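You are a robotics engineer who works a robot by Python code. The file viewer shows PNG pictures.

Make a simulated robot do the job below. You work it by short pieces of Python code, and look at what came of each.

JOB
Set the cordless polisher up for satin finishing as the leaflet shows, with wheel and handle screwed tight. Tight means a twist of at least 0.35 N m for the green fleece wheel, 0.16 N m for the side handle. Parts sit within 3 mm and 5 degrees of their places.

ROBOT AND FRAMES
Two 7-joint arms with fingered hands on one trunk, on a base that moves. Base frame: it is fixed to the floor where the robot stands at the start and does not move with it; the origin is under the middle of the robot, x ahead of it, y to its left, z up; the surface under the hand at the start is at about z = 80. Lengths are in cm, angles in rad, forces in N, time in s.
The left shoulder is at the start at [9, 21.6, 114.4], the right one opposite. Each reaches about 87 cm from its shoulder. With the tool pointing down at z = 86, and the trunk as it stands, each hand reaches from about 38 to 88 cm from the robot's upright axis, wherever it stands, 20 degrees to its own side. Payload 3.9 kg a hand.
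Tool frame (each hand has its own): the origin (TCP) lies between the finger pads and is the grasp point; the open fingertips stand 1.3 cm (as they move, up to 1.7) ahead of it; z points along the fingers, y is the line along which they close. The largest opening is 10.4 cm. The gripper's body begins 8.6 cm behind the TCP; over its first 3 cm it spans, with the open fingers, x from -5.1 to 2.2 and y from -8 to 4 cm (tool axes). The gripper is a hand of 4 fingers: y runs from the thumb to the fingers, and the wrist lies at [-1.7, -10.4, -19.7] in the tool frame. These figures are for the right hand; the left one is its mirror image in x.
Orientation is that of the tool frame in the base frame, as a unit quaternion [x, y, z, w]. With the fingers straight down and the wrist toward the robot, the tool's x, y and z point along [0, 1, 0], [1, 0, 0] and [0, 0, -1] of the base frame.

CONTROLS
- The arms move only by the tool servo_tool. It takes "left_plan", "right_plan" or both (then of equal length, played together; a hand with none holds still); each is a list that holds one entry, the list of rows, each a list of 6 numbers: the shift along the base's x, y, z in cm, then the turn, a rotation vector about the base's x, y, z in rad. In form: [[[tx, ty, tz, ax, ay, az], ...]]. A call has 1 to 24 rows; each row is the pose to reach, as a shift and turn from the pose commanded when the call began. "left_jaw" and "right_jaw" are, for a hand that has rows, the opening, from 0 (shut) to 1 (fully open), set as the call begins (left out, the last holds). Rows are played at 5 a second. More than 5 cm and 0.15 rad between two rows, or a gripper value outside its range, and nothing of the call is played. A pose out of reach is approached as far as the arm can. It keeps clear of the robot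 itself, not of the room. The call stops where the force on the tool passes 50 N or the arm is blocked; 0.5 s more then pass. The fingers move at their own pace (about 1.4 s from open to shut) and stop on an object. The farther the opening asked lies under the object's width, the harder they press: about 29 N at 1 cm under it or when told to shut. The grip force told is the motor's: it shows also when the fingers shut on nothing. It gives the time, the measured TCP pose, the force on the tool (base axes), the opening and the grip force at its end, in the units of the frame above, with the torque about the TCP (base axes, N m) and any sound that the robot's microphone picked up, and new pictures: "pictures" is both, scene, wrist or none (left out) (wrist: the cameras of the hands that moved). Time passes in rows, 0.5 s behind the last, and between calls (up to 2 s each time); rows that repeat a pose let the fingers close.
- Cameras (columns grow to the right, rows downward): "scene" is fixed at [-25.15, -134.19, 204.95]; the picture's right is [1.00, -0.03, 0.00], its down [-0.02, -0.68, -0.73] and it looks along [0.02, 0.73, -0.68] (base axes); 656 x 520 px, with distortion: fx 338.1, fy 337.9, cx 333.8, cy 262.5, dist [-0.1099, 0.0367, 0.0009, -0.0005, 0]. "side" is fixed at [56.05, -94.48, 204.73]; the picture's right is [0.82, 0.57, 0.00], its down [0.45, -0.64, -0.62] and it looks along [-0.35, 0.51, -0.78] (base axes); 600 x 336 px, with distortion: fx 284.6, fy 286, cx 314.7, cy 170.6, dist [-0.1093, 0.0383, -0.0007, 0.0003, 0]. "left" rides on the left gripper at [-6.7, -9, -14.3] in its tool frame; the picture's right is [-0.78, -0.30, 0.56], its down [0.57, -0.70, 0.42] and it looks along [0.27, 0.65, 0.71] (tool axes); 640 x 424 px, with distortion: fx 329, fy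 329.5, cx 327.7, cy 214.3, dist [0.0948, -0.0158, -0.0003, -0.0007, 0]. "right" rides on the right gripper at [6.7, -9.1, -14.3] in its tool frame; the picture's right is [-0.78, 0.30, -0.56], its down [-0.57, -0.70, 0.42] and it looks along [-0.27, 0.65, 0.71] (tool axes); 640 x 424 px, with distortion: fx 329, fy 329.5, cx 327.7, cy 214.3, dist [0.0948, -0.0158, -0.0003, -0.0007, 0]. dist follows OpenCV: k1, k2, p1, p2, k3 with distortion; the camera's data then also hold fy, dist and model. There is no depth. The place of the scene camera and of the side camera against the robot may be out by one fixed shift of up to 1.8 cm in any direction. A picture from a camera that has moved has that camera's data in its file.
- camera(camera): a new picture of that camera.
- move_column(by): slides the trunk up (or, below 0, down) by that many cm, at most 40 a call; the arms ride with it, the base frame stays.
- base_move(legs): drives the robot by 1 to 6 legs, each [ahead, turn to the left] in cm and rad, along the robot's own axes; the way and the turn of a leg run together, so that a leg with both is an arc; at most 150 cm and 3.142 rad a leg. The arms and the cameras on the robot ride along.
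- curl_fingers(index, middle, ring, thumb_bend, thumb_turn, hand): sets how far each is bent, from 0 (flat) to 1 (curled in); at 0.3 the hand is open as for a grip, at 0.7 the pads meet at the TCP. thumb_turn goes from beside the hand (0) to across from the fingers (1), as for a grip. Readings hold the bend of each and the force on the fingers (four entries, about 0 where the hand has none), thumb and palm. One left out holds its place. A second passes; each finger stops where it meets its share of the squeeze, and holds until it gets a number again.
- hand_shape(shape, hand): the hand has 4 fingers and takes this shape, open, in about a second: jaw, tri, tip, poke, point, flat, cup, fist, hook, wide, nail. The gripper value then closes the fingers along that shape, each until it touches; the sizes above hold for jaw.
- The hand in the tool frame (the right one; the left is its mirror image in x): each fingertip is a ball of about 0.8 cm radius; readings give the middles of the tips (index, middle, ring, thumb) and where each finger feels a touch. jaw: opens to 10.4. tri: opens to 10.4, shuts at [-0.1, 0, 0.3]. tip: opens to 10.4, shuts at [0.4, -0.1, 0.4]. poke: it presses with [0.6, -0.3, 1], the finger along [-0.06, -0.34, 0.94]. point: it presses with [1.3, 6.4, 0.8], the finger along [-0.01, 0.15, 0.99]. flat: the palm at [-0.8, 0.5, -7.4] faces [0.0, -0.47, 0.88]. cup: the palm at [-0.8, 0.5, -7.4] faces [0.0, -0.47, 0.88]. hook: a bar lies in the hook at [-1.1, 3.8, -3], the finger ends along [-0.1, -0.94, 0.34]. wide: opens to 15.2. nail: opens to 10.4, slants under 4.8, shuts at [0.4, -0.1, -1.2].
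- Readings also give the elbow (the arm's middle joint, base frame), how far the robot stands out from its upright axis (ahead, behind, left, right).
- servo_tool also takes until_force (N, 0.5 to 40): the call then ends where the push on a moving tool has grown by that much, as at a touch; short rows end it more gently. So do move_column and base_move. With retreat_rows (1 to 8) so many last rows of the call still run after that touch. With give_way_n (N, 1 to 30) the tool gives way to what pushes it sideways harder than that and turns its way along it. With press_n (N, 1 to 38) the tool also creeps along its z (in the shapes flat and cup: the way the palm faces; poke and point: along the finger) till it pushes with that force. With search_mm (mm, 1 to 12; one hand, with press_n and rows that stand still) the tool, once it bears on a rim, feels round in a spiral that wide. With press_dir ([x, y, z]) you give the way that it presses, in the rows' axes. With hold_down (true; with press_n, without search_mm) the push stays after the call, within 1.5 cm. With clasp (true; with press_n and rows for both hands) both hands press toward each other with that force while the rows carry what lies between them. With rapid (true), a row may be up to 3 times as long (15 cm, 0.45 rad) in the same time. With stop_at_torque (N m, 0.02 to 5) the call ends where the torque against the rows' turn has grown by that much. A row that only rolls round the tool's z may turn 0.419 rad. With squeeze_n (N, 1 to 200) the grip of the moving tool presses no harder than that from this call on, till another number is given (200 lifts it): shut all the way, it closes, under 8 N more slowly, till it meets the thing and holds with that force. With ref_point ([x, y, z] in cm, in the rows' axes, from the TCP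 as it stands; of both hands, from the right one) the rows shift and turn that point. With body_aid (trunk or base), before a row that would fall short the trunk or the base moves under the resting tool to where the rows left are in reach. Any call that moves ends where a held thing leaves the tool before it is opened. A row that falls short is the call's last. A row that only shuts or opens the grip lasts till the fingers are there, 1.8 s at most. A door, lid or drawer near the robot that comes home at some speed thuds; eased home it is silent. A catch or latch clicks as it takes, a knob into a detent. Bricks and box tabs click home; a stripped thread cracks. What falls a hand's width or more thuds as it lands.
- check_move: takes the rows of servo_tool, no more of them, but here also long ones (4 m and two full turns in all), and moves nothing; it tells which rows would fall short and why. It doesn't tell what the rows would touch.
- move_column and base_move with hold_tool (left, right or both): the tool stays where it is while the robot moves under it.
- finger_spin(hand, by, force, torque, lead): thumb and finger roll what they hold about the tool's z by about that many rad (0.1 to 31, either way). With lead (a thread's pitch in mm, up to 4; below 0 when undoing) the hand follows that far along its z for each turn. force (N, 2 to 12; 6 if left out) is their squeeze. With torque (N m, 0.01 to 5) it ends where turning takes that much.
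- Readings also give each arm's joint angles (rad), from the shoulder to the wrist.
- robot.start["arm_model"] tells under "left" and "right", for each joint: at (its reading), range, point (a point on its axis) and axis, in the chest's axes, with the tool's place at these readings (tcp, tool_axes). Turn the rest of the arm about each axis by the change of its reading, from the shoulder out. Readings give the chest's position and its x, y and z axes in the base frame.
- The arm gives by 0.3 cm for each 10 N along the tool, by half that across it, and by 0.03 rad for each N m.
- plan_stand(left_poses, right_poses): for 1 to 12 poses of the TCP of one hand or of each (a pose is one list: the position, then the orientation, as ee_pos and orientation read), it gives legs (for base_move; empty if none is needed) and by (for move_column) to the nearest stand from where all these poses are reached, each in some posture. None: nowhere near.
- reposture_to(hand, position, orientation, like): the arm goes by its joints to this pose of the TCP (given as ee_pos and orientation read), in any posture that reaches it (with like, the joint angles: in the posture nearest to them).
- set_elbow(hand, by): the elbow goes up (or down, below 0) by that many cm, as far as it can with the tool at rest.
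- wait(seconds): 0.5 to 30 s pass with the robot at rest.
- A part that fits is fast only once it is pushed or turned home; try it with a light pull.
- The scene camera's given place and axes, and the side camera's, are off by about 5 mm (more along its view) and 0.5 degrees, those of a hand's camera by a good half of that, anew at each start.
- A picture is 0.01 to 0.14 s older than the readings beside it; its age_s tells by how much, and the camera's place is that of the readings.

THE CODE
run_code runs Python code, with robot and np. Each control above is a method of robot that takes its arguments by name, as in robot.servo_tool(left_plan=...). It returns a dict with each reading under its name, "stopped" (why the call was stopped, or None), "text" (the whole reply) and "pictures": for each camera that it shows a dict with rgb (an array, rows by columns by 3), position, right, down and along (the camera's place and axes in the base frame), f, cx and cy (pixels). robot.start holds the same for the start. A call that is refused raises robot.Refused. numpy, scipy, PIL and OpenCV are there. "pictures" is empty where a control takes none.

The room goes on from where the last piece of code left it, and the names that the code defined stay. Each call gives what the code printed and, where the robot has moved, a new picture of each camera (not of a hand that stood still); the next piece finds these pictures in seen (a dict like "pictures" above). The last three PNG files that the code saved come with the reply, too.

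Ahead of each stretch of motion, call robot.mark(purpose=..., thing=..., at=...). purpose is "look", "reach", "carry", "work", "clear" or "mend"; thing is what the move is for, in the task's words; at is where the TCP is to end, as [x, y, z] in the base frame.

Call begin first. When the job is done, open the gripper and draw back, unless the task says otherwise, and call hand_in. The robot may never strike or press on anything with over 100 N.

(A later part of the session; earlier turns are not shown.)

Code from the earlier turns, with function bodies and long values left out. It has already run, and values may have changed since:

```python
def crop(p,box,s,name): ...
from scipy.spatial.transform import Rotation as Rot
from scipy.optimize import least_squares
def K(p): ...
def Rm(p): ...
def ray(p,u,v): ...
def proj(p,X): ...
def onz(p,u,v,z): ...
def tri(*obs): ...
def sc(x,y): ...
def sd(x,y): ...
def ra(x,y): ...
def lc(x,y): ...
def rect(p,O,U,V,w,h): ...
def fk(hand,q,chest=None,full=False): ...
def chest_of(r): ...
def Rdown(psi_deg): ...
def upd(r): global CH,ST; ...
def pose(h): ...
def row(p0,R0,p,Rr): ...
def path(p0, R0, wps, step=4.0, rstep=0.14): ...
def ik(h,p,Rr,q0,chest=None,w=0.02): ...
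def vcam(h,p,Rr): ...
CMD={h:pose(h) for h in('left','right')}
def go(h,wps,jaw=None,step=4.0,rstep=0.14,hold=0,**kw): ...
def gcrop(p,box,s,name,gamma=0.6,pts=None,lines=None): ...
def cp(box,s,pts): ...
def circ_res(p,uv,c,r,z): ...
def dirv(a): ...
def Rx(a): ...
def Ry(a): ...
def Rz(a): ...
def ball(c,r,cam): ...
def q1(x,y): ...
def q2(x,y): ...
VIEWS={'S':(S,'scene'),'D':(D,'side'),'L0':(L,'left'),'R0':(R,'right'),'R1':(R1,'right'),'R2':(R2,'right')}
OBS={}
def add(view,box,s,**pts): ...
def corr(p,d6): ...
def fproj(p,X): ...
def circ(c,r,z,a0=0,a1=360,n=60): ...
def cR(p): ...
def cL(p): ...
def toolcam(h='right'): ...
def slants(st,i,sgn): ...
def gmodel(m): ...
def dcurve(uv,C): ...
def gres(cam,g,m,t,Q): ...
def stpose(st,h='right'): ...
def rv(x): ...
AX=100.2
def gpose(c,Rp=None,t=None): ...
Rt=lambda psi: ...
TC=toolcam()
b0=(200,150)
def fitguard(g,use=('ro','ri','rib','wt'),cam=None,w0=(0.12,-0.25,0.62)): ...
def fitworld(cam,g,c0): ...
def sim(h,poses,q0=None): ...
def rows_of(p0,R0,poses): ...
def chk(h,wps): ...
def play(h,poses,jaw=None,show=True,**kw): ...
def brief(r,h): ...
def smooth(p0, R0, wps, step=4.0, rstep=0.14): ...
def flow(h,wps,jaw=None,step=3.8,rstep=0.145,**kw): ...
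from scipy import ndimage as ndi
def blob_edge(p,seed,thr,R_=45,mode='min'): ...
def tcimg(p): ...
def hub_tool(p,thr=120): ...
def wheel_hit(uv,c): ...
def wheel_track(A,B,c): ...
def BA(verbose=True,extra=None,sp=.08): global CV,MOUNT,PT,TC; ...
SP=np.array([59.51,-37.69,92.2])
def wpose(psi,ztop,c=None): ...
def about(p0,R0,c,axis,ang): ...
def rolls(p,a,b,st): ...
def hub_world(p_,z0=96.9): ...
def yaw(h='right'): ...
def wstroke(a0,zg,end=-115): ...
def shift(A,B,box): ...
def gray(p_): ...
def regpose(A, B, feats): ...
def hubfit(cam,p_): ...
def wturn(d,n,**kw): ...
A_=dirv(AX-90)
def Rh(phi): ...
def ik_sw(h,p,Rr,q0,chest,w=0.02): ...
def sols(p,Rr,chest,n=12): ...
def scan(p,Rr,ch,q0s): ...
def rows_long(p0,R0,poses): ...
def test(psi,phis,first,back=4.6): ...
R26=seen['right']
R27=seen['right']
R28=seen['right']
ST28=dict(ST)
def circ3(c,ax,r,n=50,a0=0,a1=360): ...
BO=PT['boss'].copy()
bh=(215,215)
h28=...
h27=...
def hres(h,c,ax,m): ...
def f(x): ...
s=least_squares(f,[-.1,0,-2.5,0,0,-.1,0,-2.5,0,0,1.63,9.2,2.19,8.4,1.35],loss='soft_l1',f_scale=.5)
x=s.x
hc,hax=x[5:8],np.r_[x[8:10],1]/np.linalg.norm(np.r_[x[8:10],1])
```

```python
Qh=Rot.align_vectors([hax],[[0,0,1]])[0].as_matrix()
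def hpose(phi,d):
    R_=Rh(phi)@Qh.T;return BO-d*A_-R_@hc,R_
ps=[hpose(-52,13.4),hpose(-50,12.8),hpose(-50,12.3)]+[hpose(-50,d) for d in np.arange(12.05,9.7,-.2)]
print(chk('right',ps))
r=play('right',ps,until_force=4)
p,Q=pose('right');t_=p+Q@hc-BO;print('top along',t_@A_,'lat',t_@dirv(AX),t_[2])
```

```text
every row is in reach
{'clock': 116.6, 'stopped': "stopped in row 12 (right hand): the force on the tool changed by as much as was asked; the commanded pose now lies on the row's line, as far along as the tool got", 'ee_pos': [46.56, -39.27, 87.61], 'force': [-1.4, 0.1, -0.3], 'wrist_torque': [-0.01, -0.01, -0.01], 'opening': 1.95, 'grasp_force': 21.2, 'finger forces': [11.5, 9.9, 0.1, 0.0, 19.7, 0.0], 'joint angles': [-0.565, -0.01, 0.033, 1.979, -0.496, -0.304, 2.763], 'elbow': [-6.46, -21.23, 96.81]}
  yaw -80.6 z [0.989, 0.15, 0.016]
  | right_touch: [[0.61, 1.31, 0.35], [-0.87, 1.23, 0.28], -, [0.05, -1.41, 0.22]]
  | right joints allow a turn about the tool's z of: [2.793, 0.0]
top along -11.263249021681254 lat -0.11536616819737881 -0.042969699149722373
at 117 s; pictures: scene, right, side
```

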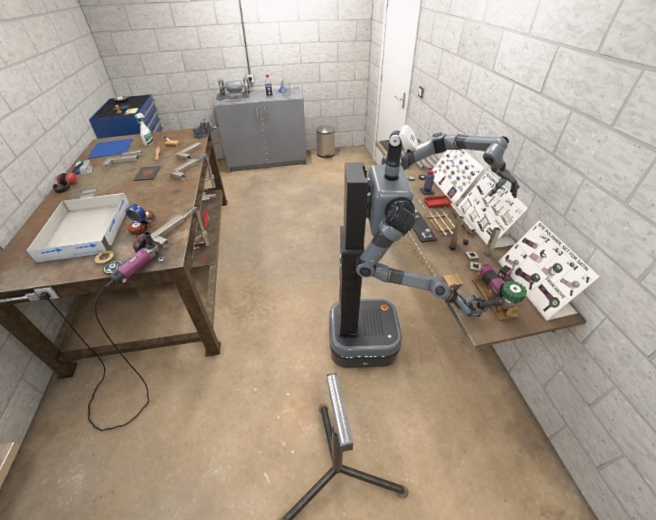

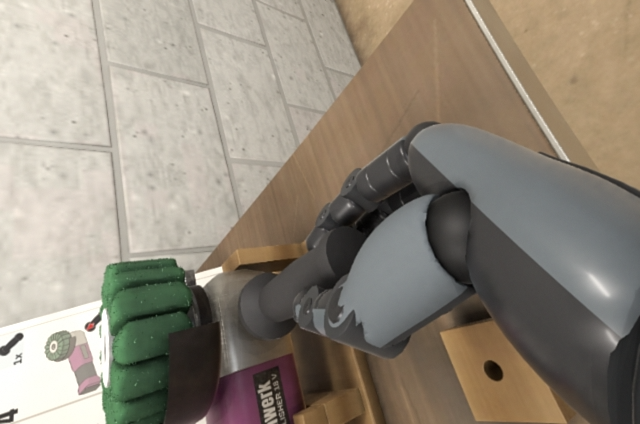

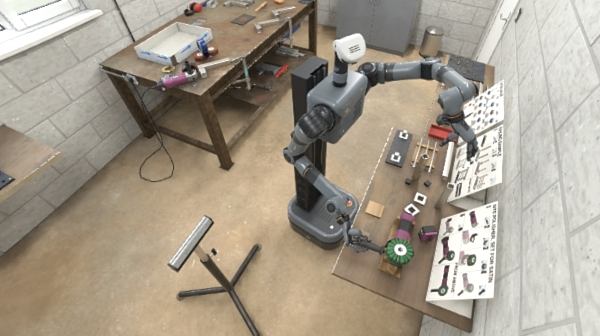

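```python
P29=dict(seen);R29=seen['right']
HM=x[10:].copy()
def hlines(d,c=None):
    c=(BO if c is None else c)-d*A_;return [circ3(c,A_,HM[0]),circ3(c+HM[1]*A_,A_,HM[2]),circ3(c+HM[3]*A_,A_,HM[4])]
gcrop(cR(R29),(215,215,375,355),7,'a.png',0.45,lines=hlines(11.26))
gcrop(cR(R29),(160,230,580,424),3,'b.png',0.7,pts=[PT[k] for k in('bFN','horn','lab1','lab2','hb1','hb2','mb1','mb2')])
gcrop(seen['side'],(345,225,415,275),14,'c.png',0.6)
```

```text
at 117 s; pictures: a.png, b.png, c.png
```

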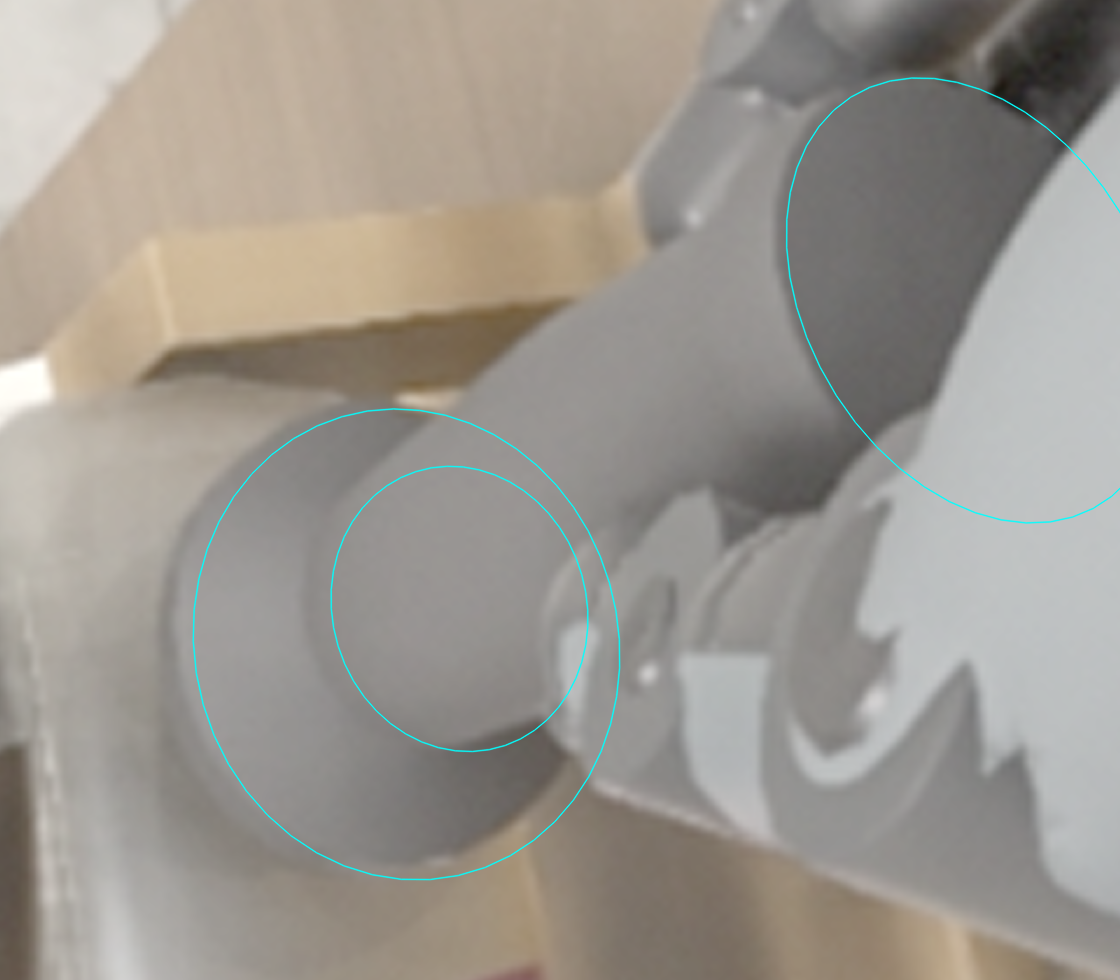

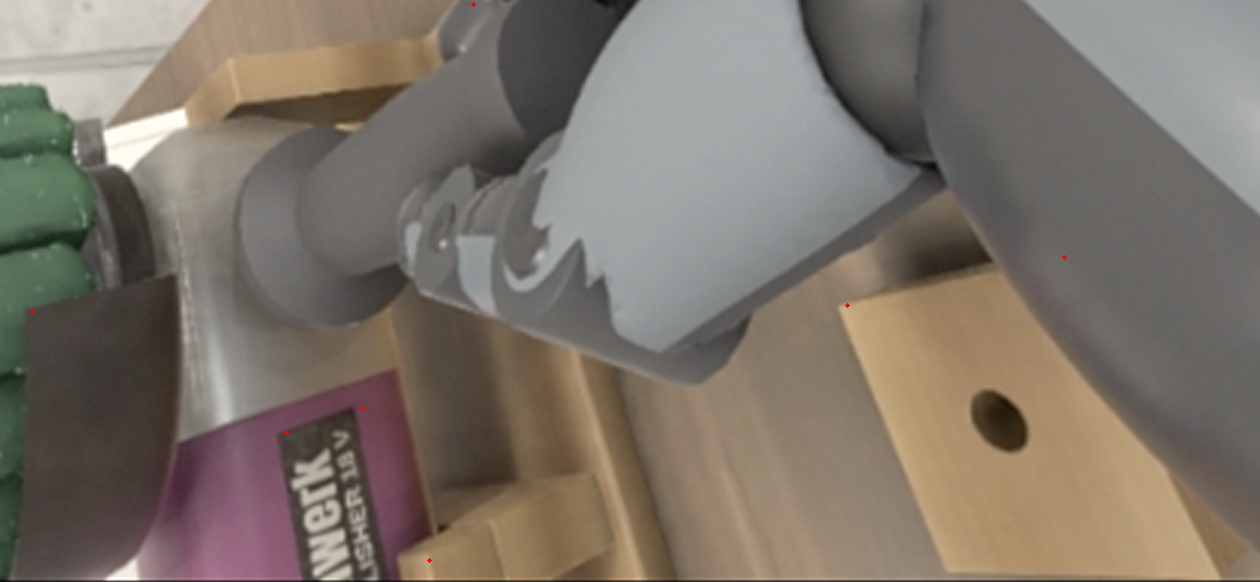

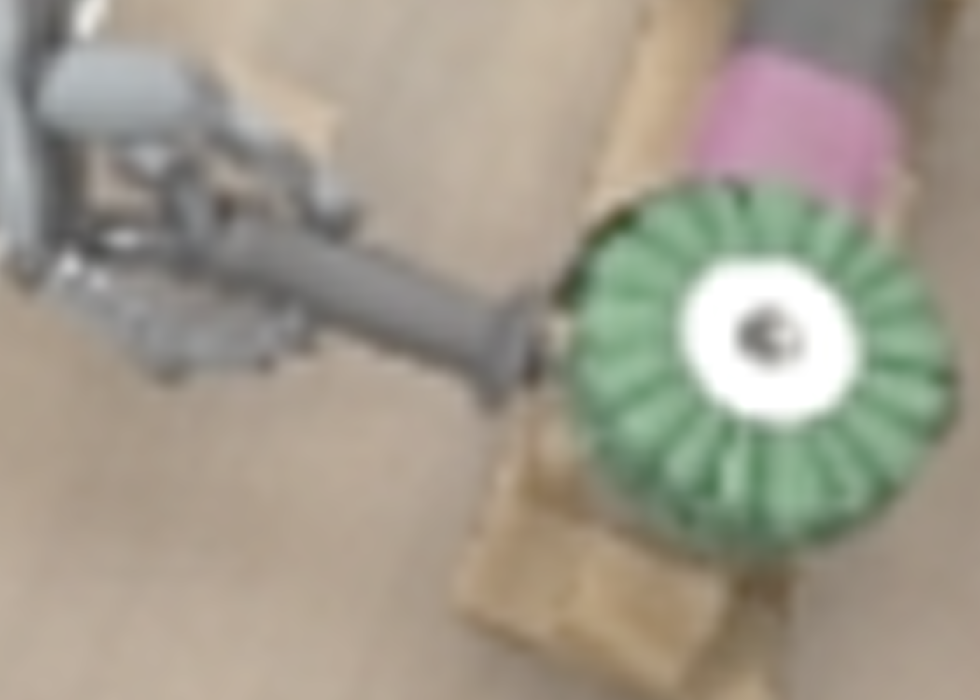

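```python
CMD['right']=hpose(-50,11.24)
robot.mark(purpose='work',thing='side handle',at=(BO-8.0*A_).round(1).tolist())
ps=[hpose(f_,11.24) for f_ in np.linspace(-50,70,16)[1:]]
print(chk('right',ps))
r=play('right',ps,press_n=4,stop_at_torque=0.2)
p,Q=pose('right');t_=p+Q@hc-BO;print('top along',t_@A_,'lat',t_@dirv(AX),t_[2],'tq',np.array(r['right_wrist_torque'])@A_)
```

```text
every row is in reach
{'clock': 120.1, 'stopped': None, 'ee_pos': [47.24, -39.11, 87.62], 'force': [-3.1, -0.7, -1.8], 'wrist_torque': [-0.02, -0.03, 0.02], 'opening': 1.96, 'grasp_force': 20.4, 'finger forces': [11.7, 9.9, 0.0, 0.0, 18.7, 0.0], 'joint angles': [-0.414, 0.595, 0.368, 1.81, 1.995, -1.096, 3.026], 'elbow': [-2.39, -38.87, 101.24]}
  yaw 101.1 z [0.983, 0.18, -0.033]
  | right_touch: [[0.61, 1.3, 0.43], [-0.8, 1.16, 0.38], -, [0.11, -1.44, 0.22]]
  | right joints allow a turn about the tool's z of: [0.698, -2.269]
top along -10.565809253198632 lat -0.013524973499427311 0.05324573475078864 tq -0.024996454368972337
at 120 s; pictures: scene, right, side
```

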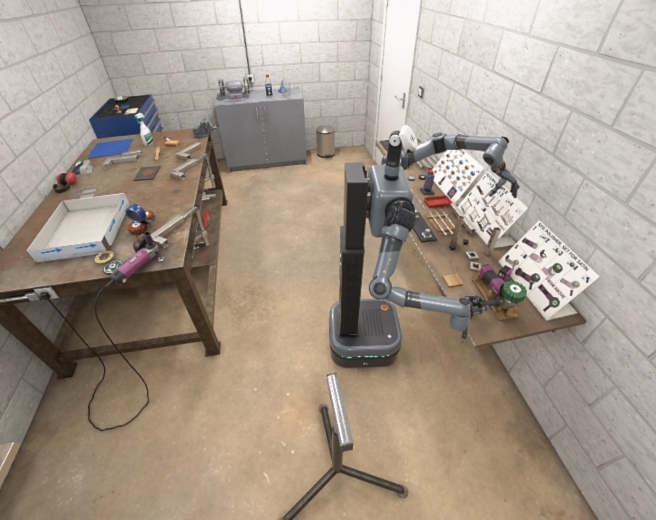

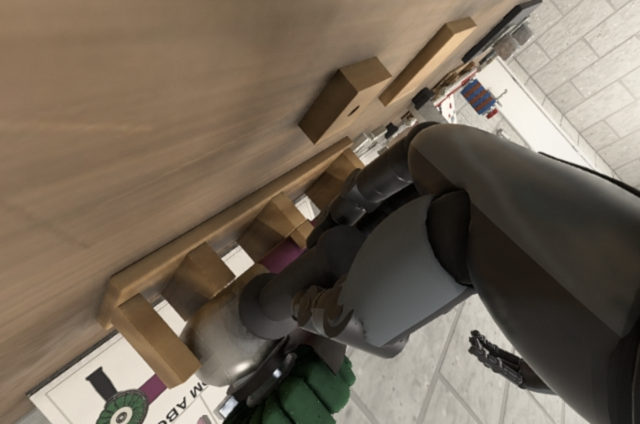

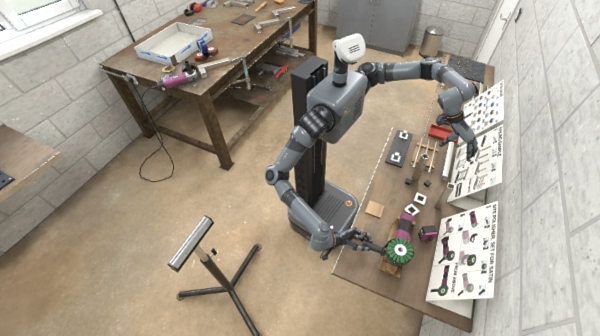

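```python
P30=dict(seen);R30=seen['right']
CMD['right']=hpose(70,10.47)
r=play('right',[hpose(70,10.62),hpose(70,10.78),hpose(70,10.78),hpose(70,10.78)])
p,Q=pose('right');t_=p+Q@hc-BO;print('top along',t_@A_,'lat',t_@dirv(AX),t_[2],'F',np.array(r['right_force'])@A_)
```

```text
{'clock': 121.0, 'stopped': None, 'ee_pos': [47.22, -39.11, 87.64], 'force': [1.0, -0.5, -2.3], 'wrist_torque': [0.01, 0.0, -0.01], 'opening': 1.99, 'grasp_force': 21.1, 'finger forces': [12.3, 9.2, 0.0, 0.1, 18.6, 0.0], 'joint angles': [-0.433, 0.642, 0.346, 1.813, 2.042, -1.059, 3.005], 'elbow': [-2.55, -40.02, 101.85]}
  yaw 101.0 z [0.983, 0.179, -0.033]
  | right_mean force: [-0.19, 0.13, -2.62]
  | right_touch: [[0.6, 1.31, 0.42], [-0.8, 1.08, 0.25], -, [0.08, -1.37, 0.16]]
  | right joints allow a turn about the tool's z of: [0.698, -2.269]
top along -10.58542196235682 lat -0.006389546518648051 0.07285505583070062 F 0.8956532378094502
at 121 s; pictures: scene, side
```

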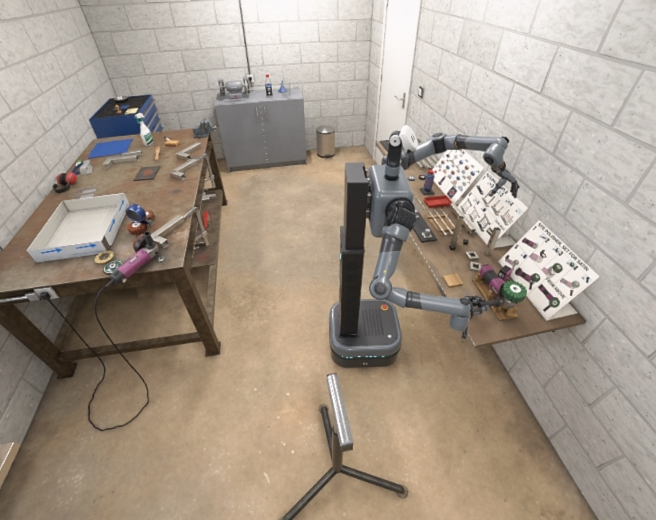

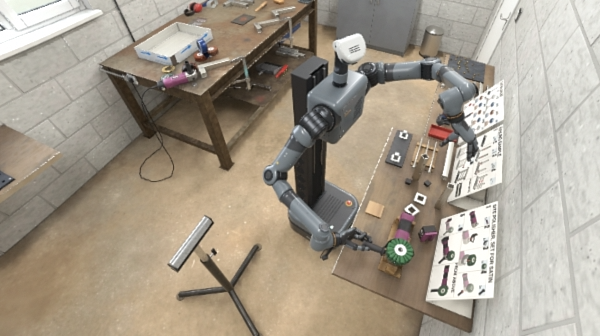

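```python
r=play('right',[hpose(70,10.95)]*4,pictures='wrist')
p,Q=pose('right');t_=p+Q@hc-BO;print('top along',t_@A_,'lat',t_@dirv(AX),t_[2],'F',np.array(r['right_mean force'])@A_)
R31=r['pictures']['right']
for nm,bx in(('flange',(236,285,262,335)),('front block',(110,290,160,340)),('block',(165,245,225,300)),('wheel',(290,370,350,420)),('hblock',(310,60,390,130))):print(nm,shift(R30,R31,bx))
```

```text
{'clock': 121.9, 'stopped': None, 'ee_pos': [47.19, -39.1, 87.63], 'force': [3.6, 0.4, -1.9], 'wrist_torque': [0.0, 0.02, 0.02], 'opening': 1.97, 'grasp_force': 21.0, 'finger forces': [11.5, 9.2, 0.1, 0.0, 18.5, 0.0], 'joint angles': [-0.433, 0.641, 0.347, 1.813, 2.042, -1.059, 3.004], 'elbow': [-2.55, -40.02, 101.85]}
  yaw 101.0 z [0.983, 0.179, -0.033]
  | right_mean force: [2.59, 0.06, -1.59]
  | right_touch: [[0.61, 1.3, 0.46], [-0.78, 1.03, 0.34], -, [0.1, -1.38, 0.25]]
  | right joints allow a turn about the tool's z of: [0.698, -2.269]
top along -10.613171386689373 lat 0.008826573948464167 0.06331077478600378 F 2.559691709059511
flange (array([-0.42,  0.21]), 0.997)
front block (array([-0.25, -0.14]), 0.996)
block (array([-0.24,  0.14]), 0.994)
wheel (array([-0.86,  0.69]), 0.997)
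hblock (array([-0.02,  1.09]), 0.999)
at 122 s; pictures: scene, side
```

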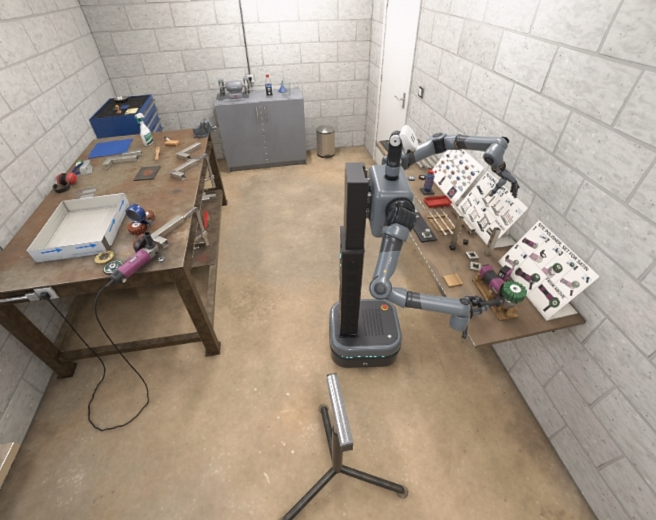

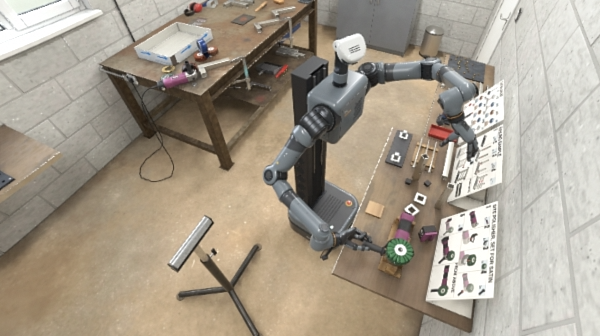

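```python
p_,R_=CMD['right'];CMD['right']=(p_+0.12*A_,R_)
def hrolls(p,a,b,st):
    n=int(np.ceil(abs(np.radians(b-a))/st));return [(np.array(p,float),Rh(x)) for x in np.linspace(a,b,n+1)[1:]]
def phi_now():
    Q=Rh(0).T@pose('right')[1];return np.degrees(np.arctan2(Q[1,0],Q[0,0]))
def hstroke(a0,d,first=False):
    pz=BO-d*A_
    pre=[CMD['right'],(pz,Rh(a0))] if first else [(pz,Rh(a0))]
    r=play('right',pre+hrolls(pz,a0,-55,.39),jaw=0.42,show=False,pictures='wrist');pic=r['pictures']['right']
    t_=np.array(r['right_ee_pos'])-BO;print('free: along %.2f lat %.2f z %.2f phi %.1f'%(t_@A_,t_@dirv(AX),t_[2],phi_now()),r['stopped'],r['right_joint angles'])
    if r['stopped']:return r,phi_now(),pic
    r=play('right',[(pz,Rh(-55))]+hrolls(pz,-55,74,.25),jaw=0.12,squeeze_n=8,stop_at_torque=0.1,show=False)
    a=phi_now();print('turn: phi %.1f tq %.3f'%(a,np.array(r['right_wrist_torque'])@A_),r['right_force'],r['right_grasp_force'],r['right_finger forces'],r['stopped'],[l for l in r['text'].split('\n') if 'heard' in l])
    return r,(a if r['stopped'] else 74),pic
print(chk('right',[(BO-7.9*A_,Rh(f_)) for f_ in(70,40,0,-30,-55,-30,0,40,74,0,-55)]))
r,a,H1=hstroke(70,7.95,True)
```

```text
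every row is in reach
free: along -8.02 lat -0.01 z -0.11 phi -55.1 None [-0.546, -0.031, 0.052, 1.951, -0.525, -0.26, 2.679]
turn: phi 74.2 tq -0.026 [0.5, -0.1, -0.3] 7.9 [5.8, 2.8, 0.0, 0.1, 5.7, 0.0] None []
at 128 s; pictures: scene, right, side
```

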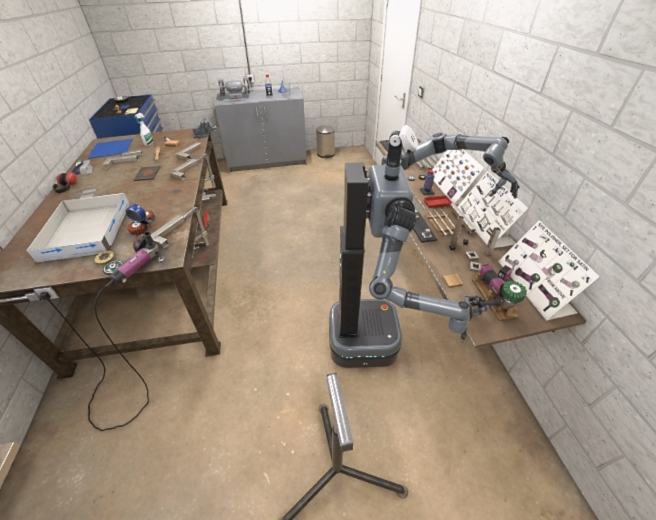

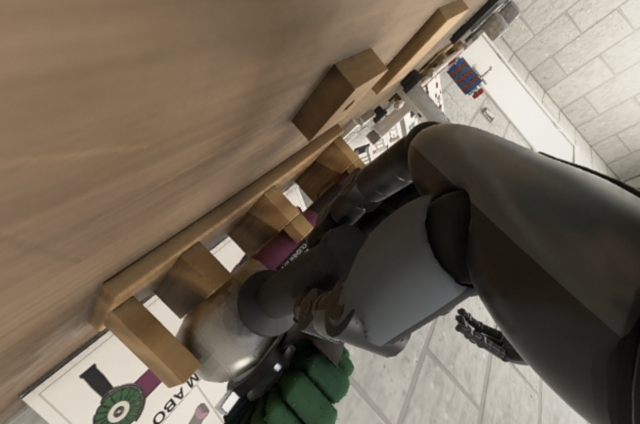

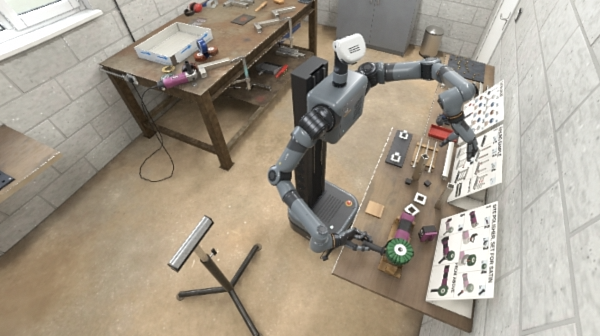

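```python
HP=[H1];d=7.95
for i in range(4):
    d-=0.04
    r,a,pic=hstroke(a,d);HP.append(pic)
    if r['stopped'] or 'heard' in r['text'] or abs(np.array(r['right_wrist_torque'])@A_)>.09:break
for pic in HP[1:]:
    print([ (nm,shift(HP[0],pic,bx)[0]) for nm,bx in(('top',(322,228,360,270)),('horn',(150,310,215,345)),('label',(225,360,275,400)),('front',(215,245,250,275)))])
gcrop(HP[0],(140,200,400,424),4,'a.png',0.55);gcrop(HP[-1],(140,200,400,424),4,'b.png',0.55)
```

```text
free: along -7.98 lat 0.02 z -0.14 phi -55.1 None [-0.545, -0.042, 0.054, 1.953, -0.517, -0.258, 2.662]
turn: phi 73.8 tq 0.021 [0.1, -0.6, 1.0] 7.9 [6.1, 3.0, 0.0, 0.0, 7.2, 0.0] None []
free: along -8.06 lat 0.07 z 0.03 phi -55.0 None [-0.541, -0.042, 0.054, 1.955, -0.52, -0.267, 2.667]
turn: phi 73.7 tq -0.030 [0.1, -2.6, -0.3] 8.1 [3.8, 2.9, 0.0, 0.1, 7.6, 0.0] None []
free: along -7.82 lat 0.06 z 0.10 phi -54.9 None [-0.539, -0.051, 0.058, 1.948, -0.529, -0.258, 2.67]
turn: phi 73.8 tq -0.064 [0.7, -0.2, -1.3] 7.7 [5.1, 2.8, 0.1, 0.0, 6.2, 0.0] None []
free: along -7.91 lat 0.06 z 0.15 phi -54.9 None [-0.545, -0.033, 0.051, 1.953, -0.541, -0.265, 2.697]
turn: phi 74.2 tq -0.043 [0.9, -1.5, 0.4] 8.2 [4.2, 2.4, 0.0, 0.1, 6.6, 0.0] None []
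[('top', array([-0.59,  1.24])), ('horn', array([-0.92,  0.84])), ('label', array([-0.5 ,  0.63])), ('front', array([-0.39, -0.06]))]
[('top', array([0.32, 0.05])), ('horn', array([1.33, 1.42])), ('label', array([1.75, 1.2 ])), ('front', array([0.76, 0.6 ]))]
[('top', array([-0.31,  0.29])), ('horn', array([0.77, 1.28])), ('label', array([1.93, 1.02])), ('front', array([0.84, 0.28]))]
[('top', array([-0.07,  0.3 ])), ('horn', array([2.37, 0.84])), ('label', array([3.01, 0.48])), ('front', array([ 1.83, -0.07]))]
at 156 s; pictures: scene, side, a.png, b.png
```

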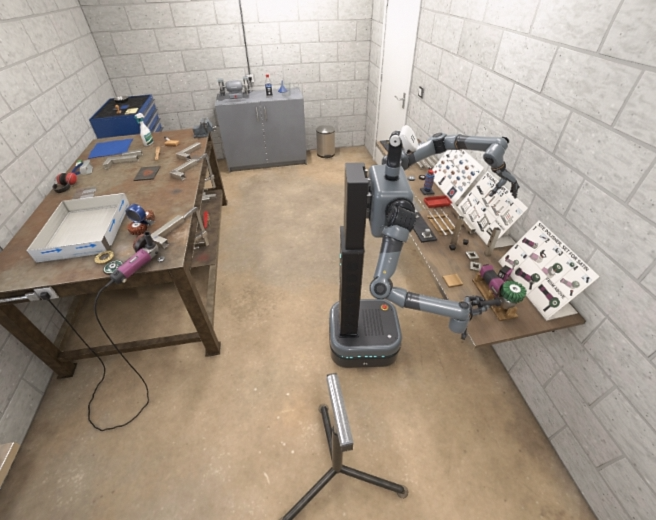

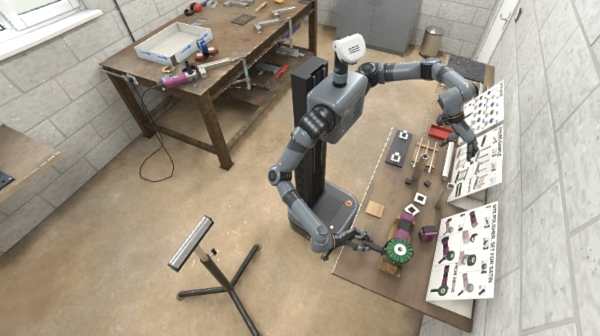

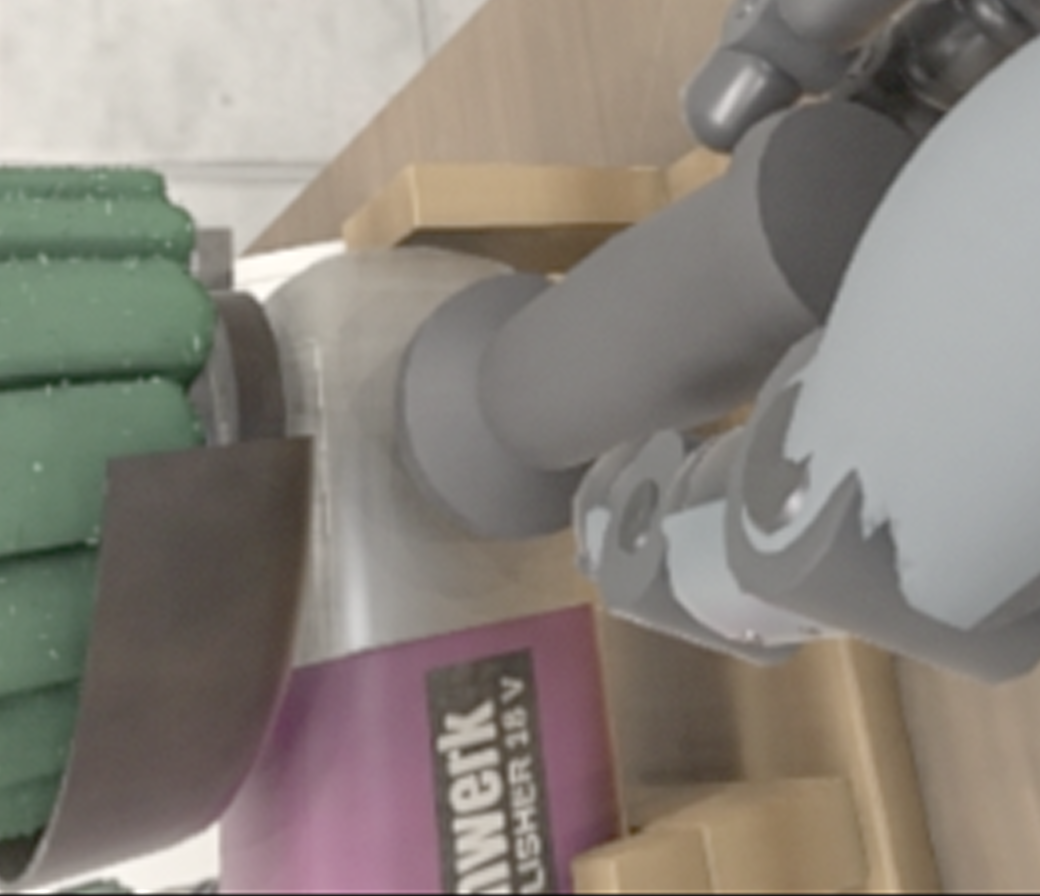

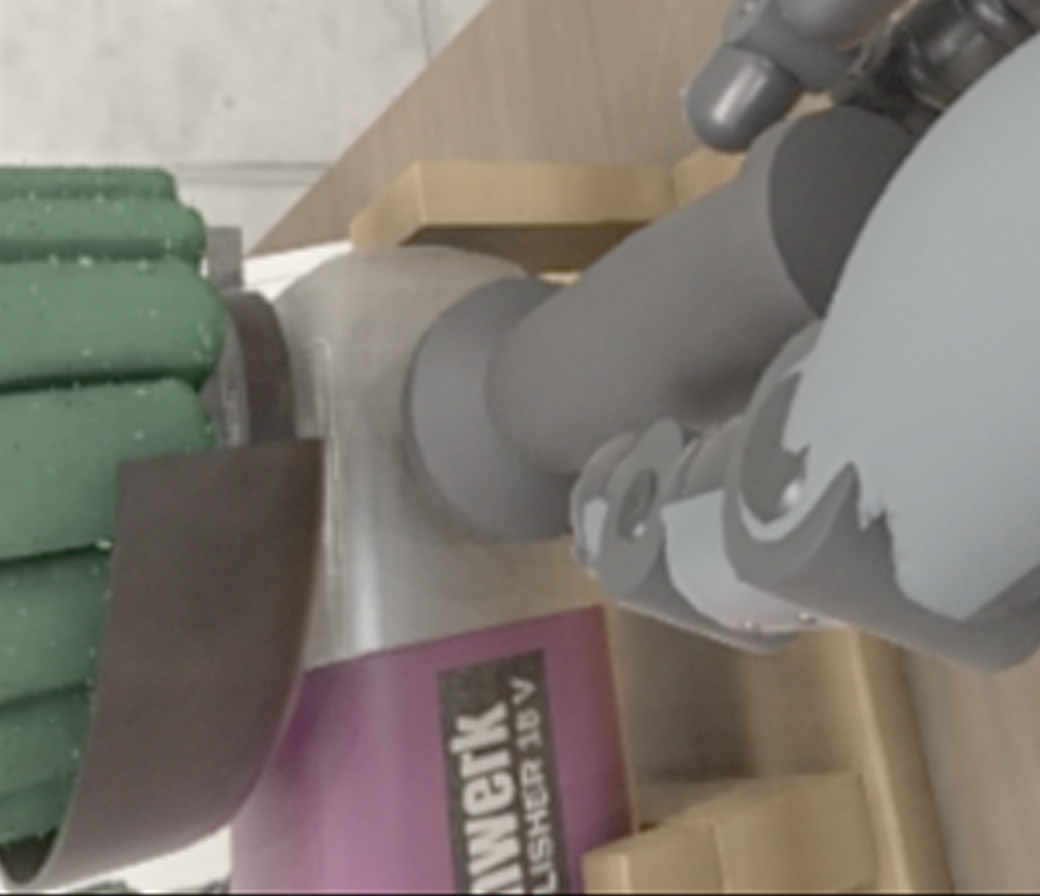

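```python
for i in range(4):
    d-=0.04
    r,a,pic=hstroke(a,d);HP.append(pic)
    if r['stopped'] or 'heard' in r['text'] or abs(np.array(r['right_wrist_torque'])@A_)>.09:break
print(i,a,d);brief(r,'right')
```

```text
free: along -7.93 lat 0.12 z 0.02 phi -54.9 None [-0.541, -0.04, 0.052, 1.951, -0.534, -0.269, 2.684]
turn: phi 74.1 tq -0.054 [1.2, 0.5, 0.6] 7.9 [5.3, 3.6, 0.1, 0.0, 6.7, 0.1] None []
free: along -7.88 lat 0.02 z 0.03 phi -54.7 None [-0.538, -0.037, 0.054, 1.946, -0.522, -0.264, 2.676]
turn: phi 74.1 tq -0.013 [0.3, 1.0, 0.1] 8.4 [6.0, 3.7, 0.0, 0.0, 6.6, 0.0] None []
free: along -7.68 lat 0.13 z -0.02 phi -55.0 None [-0.536, -0.035, 0.052, 1.948, -0.522, -0.265, 2.674]
turn: phi 73.8 tq -0.036 [1.7, -0.9, -0.9] 8.2 [6.4, 3.2, 0.0, 0.0, 7.4, 0.1] None []
free: along -7.66 lat 0.13 z -0.05 phi -55.0 None [-0.532, -0.047, 0.056, 1.946, -0.524, -0.269, 2.665]
turn: phi 74.1 tq -0.036 [-0.2, 0.2, 0.0] 8.3 [4.9, 2.5, 0.0, 0.1, 6.0, 0.0] None []
3 74 7.63
{'clock': 186.3, 'stopped': None, 'ee_pos': [47.41, -39.22, 87.62], 'force': [-0.2, 0.2, 0.0], 'wrist_torque': [-0.04, 0.02, -0.01], 'opening': 2.32, 'grasp_force': 8.3, 'finger forces': [4.9, 2.5, 0.0, 0.1, 6.0, 0.0], 'joint angles': [-0.38, 0.539, 0.396, 1.765, 2.019, -1.154, 3.011], 'elbow': [-1.55, -37.61, 99.91]}
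  yaw 100.2 z [0.984, 0.178, 0.002]
  | right_touch: [[0.62, 1.41, 0.47], [-0.84, 1.36, 0.3], -, [0.07, -1.32, 0.3]]
  | right joints allow a turn about the tool's z of: [0.698, -2.269]
at 186 s; pictures: scene, side
```

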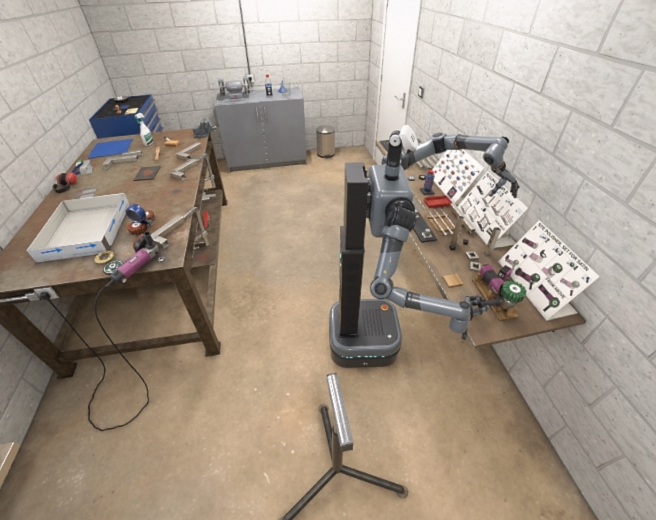

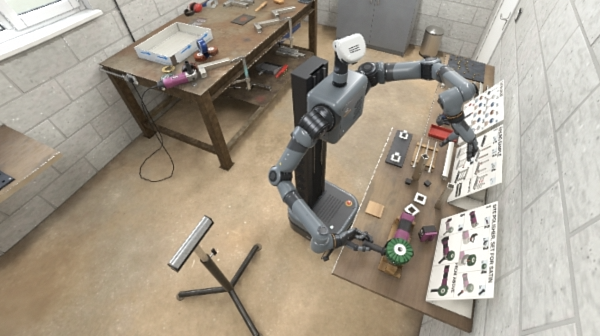

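```python
def onplane(cam,u,v,P_,n):
    o,d_=ray(cam,u,v);return o+d_*((P_-o)@n)/(d_@n)
H0=HP[0];c0=cR(H0)
# static patches with approximate 3D
def X_on_face(u,v,off):return onplane(c0,u,v,BO+off*A_,A_)
fe=[((167,315),X_on_face(167,315,-1.8),8),((217,310),X_on_face(217,310,-1.8),7),((248,369),X_on_face(248,369,1.3),8),((272,364),X_on_face(272,364,1.3),8),((262,405),X_on_face(262,405,1.3),12),((287,352),X_on_face(287,352,1.5),7),
    ((243,243),onz(c0,243,243,87),9),((352,396),onz(c0,352,396,81.2),9),((296,409),onz(c0,296,409,86.3),9),((196,259),onz(c0,196,259,91.2),7),((125,262),onz(c0,125,262,96),12)]
def edge_top(p_):
    g=ndi.gaussian_filter(p_['rgb'].astype(float).mean(2),.6);out=[]
    c=np.array([357.,252.])
    for a_ in np.radians(np.linspace(135,235,21)):
        t=np.arange(20,36,.1);u=c[0]+t*np.cos(a_);v=c[1]+t*np.sin(a_);s=ndi.map_coordinates(g,[v,u],order=1);i=np.argmax(np.gradient(ndi.gaussian_filter1d(s,4)));out.append((u[i],v[i]))
    return np.array(out)
def hmeasure(pic):
    X=[];U=[]
    for (u,v),P_,hs in fe:
        try:dd,cc=shift(H0,pic,(u-hs,v-hs,u+hs,v+hs))
        except: continue
        if cc>.9:X.append(P_);U.append(np.array([u,v])+dd)
    X=np.array(X);U=np.array(U)
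    s=least_squares(lambda x:np.r_[(fproj(corr(c0,x),X)-U).ravel(),x[3:]/.02],np.zeros(6),loss='soft_l1',f_scale=.1);cam=corr(c0,s.x)
    e=edge_top(pic)
    s2=least_squares(lambda x:dcurve(e,fproj(cam,circ3(BO-x[0]*A_+x[1]*dirv(AX),A_,1.62,200))),[10.5,0],loss='soft_l1',f_scale=.2)
    print(len(X),np.median(np.abs(s.fun)).round(2),'cam along %.2f'%((cam['position']-c0['position'])@A_),'top',s2.x.round(3),np.median(np.abs(s2.fun)).round(2))
for pic in HP:hmeasure(pic)
gcrop(HP[-1],(140,200,400,424),4,'b.png',0.55)
gcrop(seen['side'],(345,225,415,275),14,'c.png',0.6)
```

```text
11 0.02 cam along 0.01 top [10.98 -0.05] 0.21
11 0.08 cam along 0.05 top [10.92  0.01] 0.17
11 0.17 cam along 0.17 top [10.89 -0.03] 0.16
11 0.12 cam along 0.20 top [10.84 -0.03] 0.15
11 0.1 cam along 0.22 top [10.81 -0.03] 0.11
11 0.18 cam along 0.46 top [10.68 -0.02] 0.11
11 0.23 cam along 0.44 top [10.68 -0.02] 0.11
11 0.19 cam along 0.50 top [10.68  0.  ] 0.14
11 0.19 cam along 0.51 top [10.65 -0.02] 0.04
at 186 s; pictures: b.png, c.png
```

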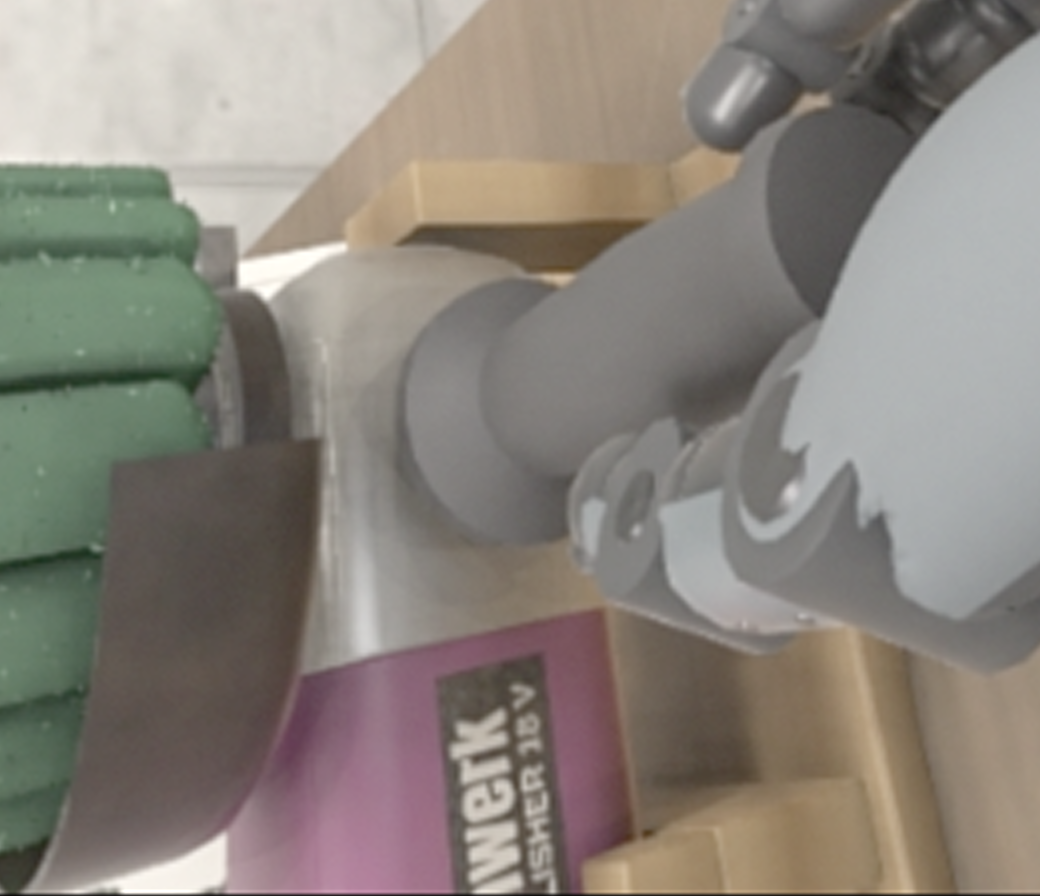

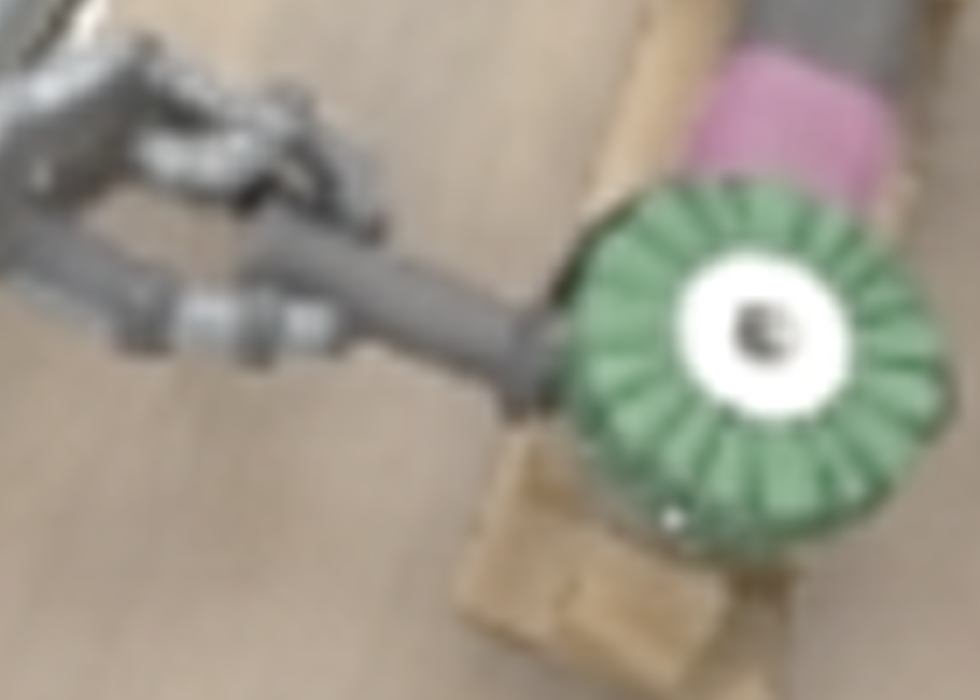

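```python
for i in range(3):
    d-=0.04
    r,a,pic=hstroke(a,d);HP.append(pic);hmeasure(pic)
    if r['stopped'] or 'heard' in r['text'] or abs(np.array(r['right_wrist_torque'])@A_)>.09:break
print(i,a,d);brief(r,'right')
```

```text
free: along -7.71 lat -0.08 z 0.04 phi -54.8 None [-0.534, -0.037, 0.051, 1.943, -0.55, -0.271, 2.704]
turn: phi 73.7 tq -0.023 [-1.6, -0.2, 0.1] 8.3 [4.6, 3.6, 0.1, 0.0, 6.6, 0.0] None []
10 0.18 cam along 0.58 top [10.62  0.01] 0.09
free: along -7.64 lat -0.03 z -0.03 phi -55.0 None [-0.532, -0.031, 0.052, 1.946, -0.52, -0.269, 2.672]
turn: phi 74.0 tq 0.010 [-0.7, 0.3, 0.4] 8.3 [4.5, 3.1, 0.0, 0.1, 5.7, 0.0] None []
11 0.21 cam along 0.73 top [10.47  0.01] 0.1
free: along -7.49 lat 0.13 z -0.11 phi -55.1 None [-0.532, -0.035, 0.052, 1.943, -0.532, -0.265, 2.681]
turn: phi 24.6 tq -0.036 [-1.9, -1.9, -0.6] 7.8 [3.7, 4.0, 0.0, 0.1, 6.3, 0.1] stopped in row 9 (right hand): the torque grew by the amount asked; the commanded pose is now the measured one []
10 0.18 cam along 0.61 top [10.56  0.01] 0.09
2 24.632819975983512 7.51
{'clock': 205.5, 'stopped': 'stopped in row 9 (right hand): the torque grew by the amount asked; the commanded pose is now the measured one', 'ee_pos': [47.56, -38.99, 87.44], 'force': [-1.9, -1.9, -0.6], 'wrist_torque': [-0.04, 0.02, 0.01], 'opening': 2.14, 'grasp_force': 7.8, 'finger forces': [3.7, 4.0, 0.0, 0.1, 6.3, 0.1], 'joint angles': [-0.429, 0.272, 0.344, 2.117, 1.11, -1.059, 2.81], 'elbow': [-3.28, -30.72, 96.8]}
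  yaw 99.8 z [0.986, 0.168, -0.001]
  | right_touch: [[0.47, 1.4, 0.43], [-0.94, 1.32, 0.42], -, [0.04, -1.43, 0.35]]
  | right joints allow a turn about the tool's z of: [1.571, -1.222]
at 205 s; pictures: scene, right, side
```

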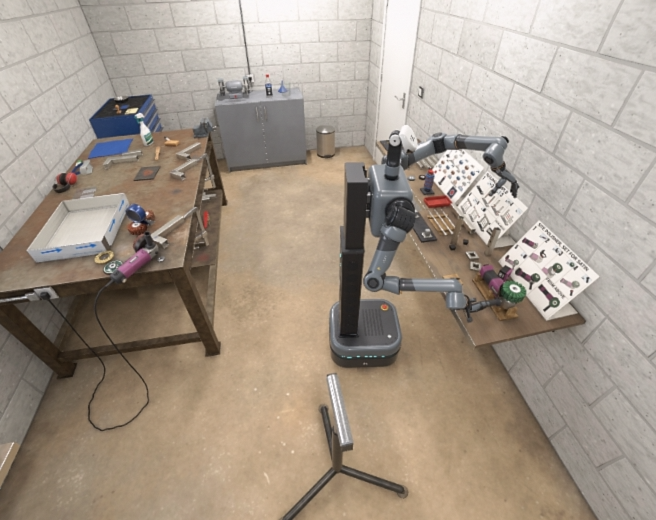

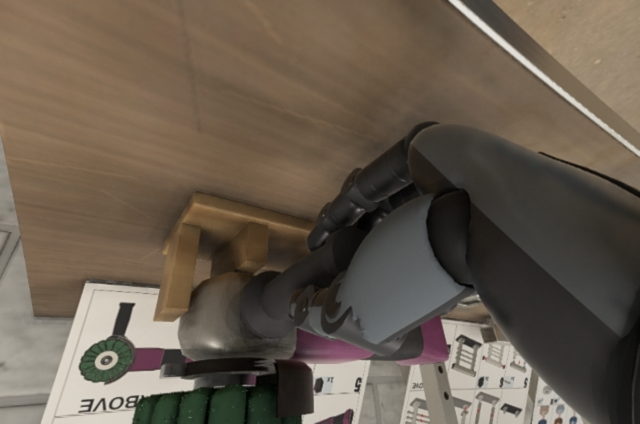

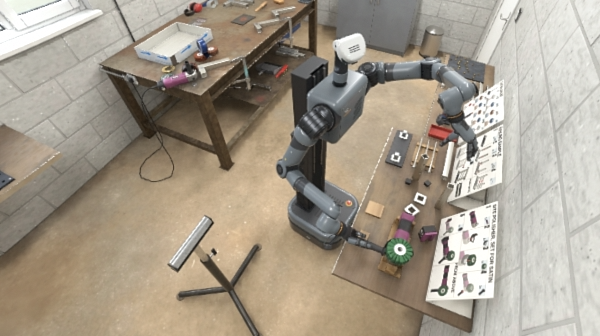

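```python
CMD['right']=pose('right')
def tq(r):return -np.array(r['right_wrist_torque'])@A_
r=wturn(0.15,4,jaw=0.05,squeeze_n=28,show=False);print(round(phi_now(),1),round(tq(r),3),r['right_force'],r['right_grasp_force'],r['right_touch'],'heard' in r['text'])
for i in range(4):
    if tq(r)>=0.25 or 'heard' in r['text'] or r['stopped']:break
    r=wturn(0.12 if tq(r)<.15 else .07,3,show=False);print(round(phi_now(),1),round(tq(r),3),r['right_force'],r['right_grasp_force'],r['right_touch'],'heard' in r['text'])
```

```text
33.0 0.149 [0.3, -4.2, -0.5] 28.5 [[0.5, 1.3, 0.31], [-0.97, 1.51, 0.45], None, [-0.19, -1.32, 0.26]] False
39.6 0.197 [0.2, -3.6, 0.0] 27.9 [[0.6, 1.22, 0.29], [-0.84, 1.55, 0.46], None, [-0.26, -1.28, 0.21]] False
43.6 0.261 [0.9, -4.0, 0.0] 28.5 [[0.61, 1.24, 0.35], [-0.92, 1.5, 0.33], None, [-0.35, -1.31, 0.14]] False
at 209 s; pictures: scene, right, side
```

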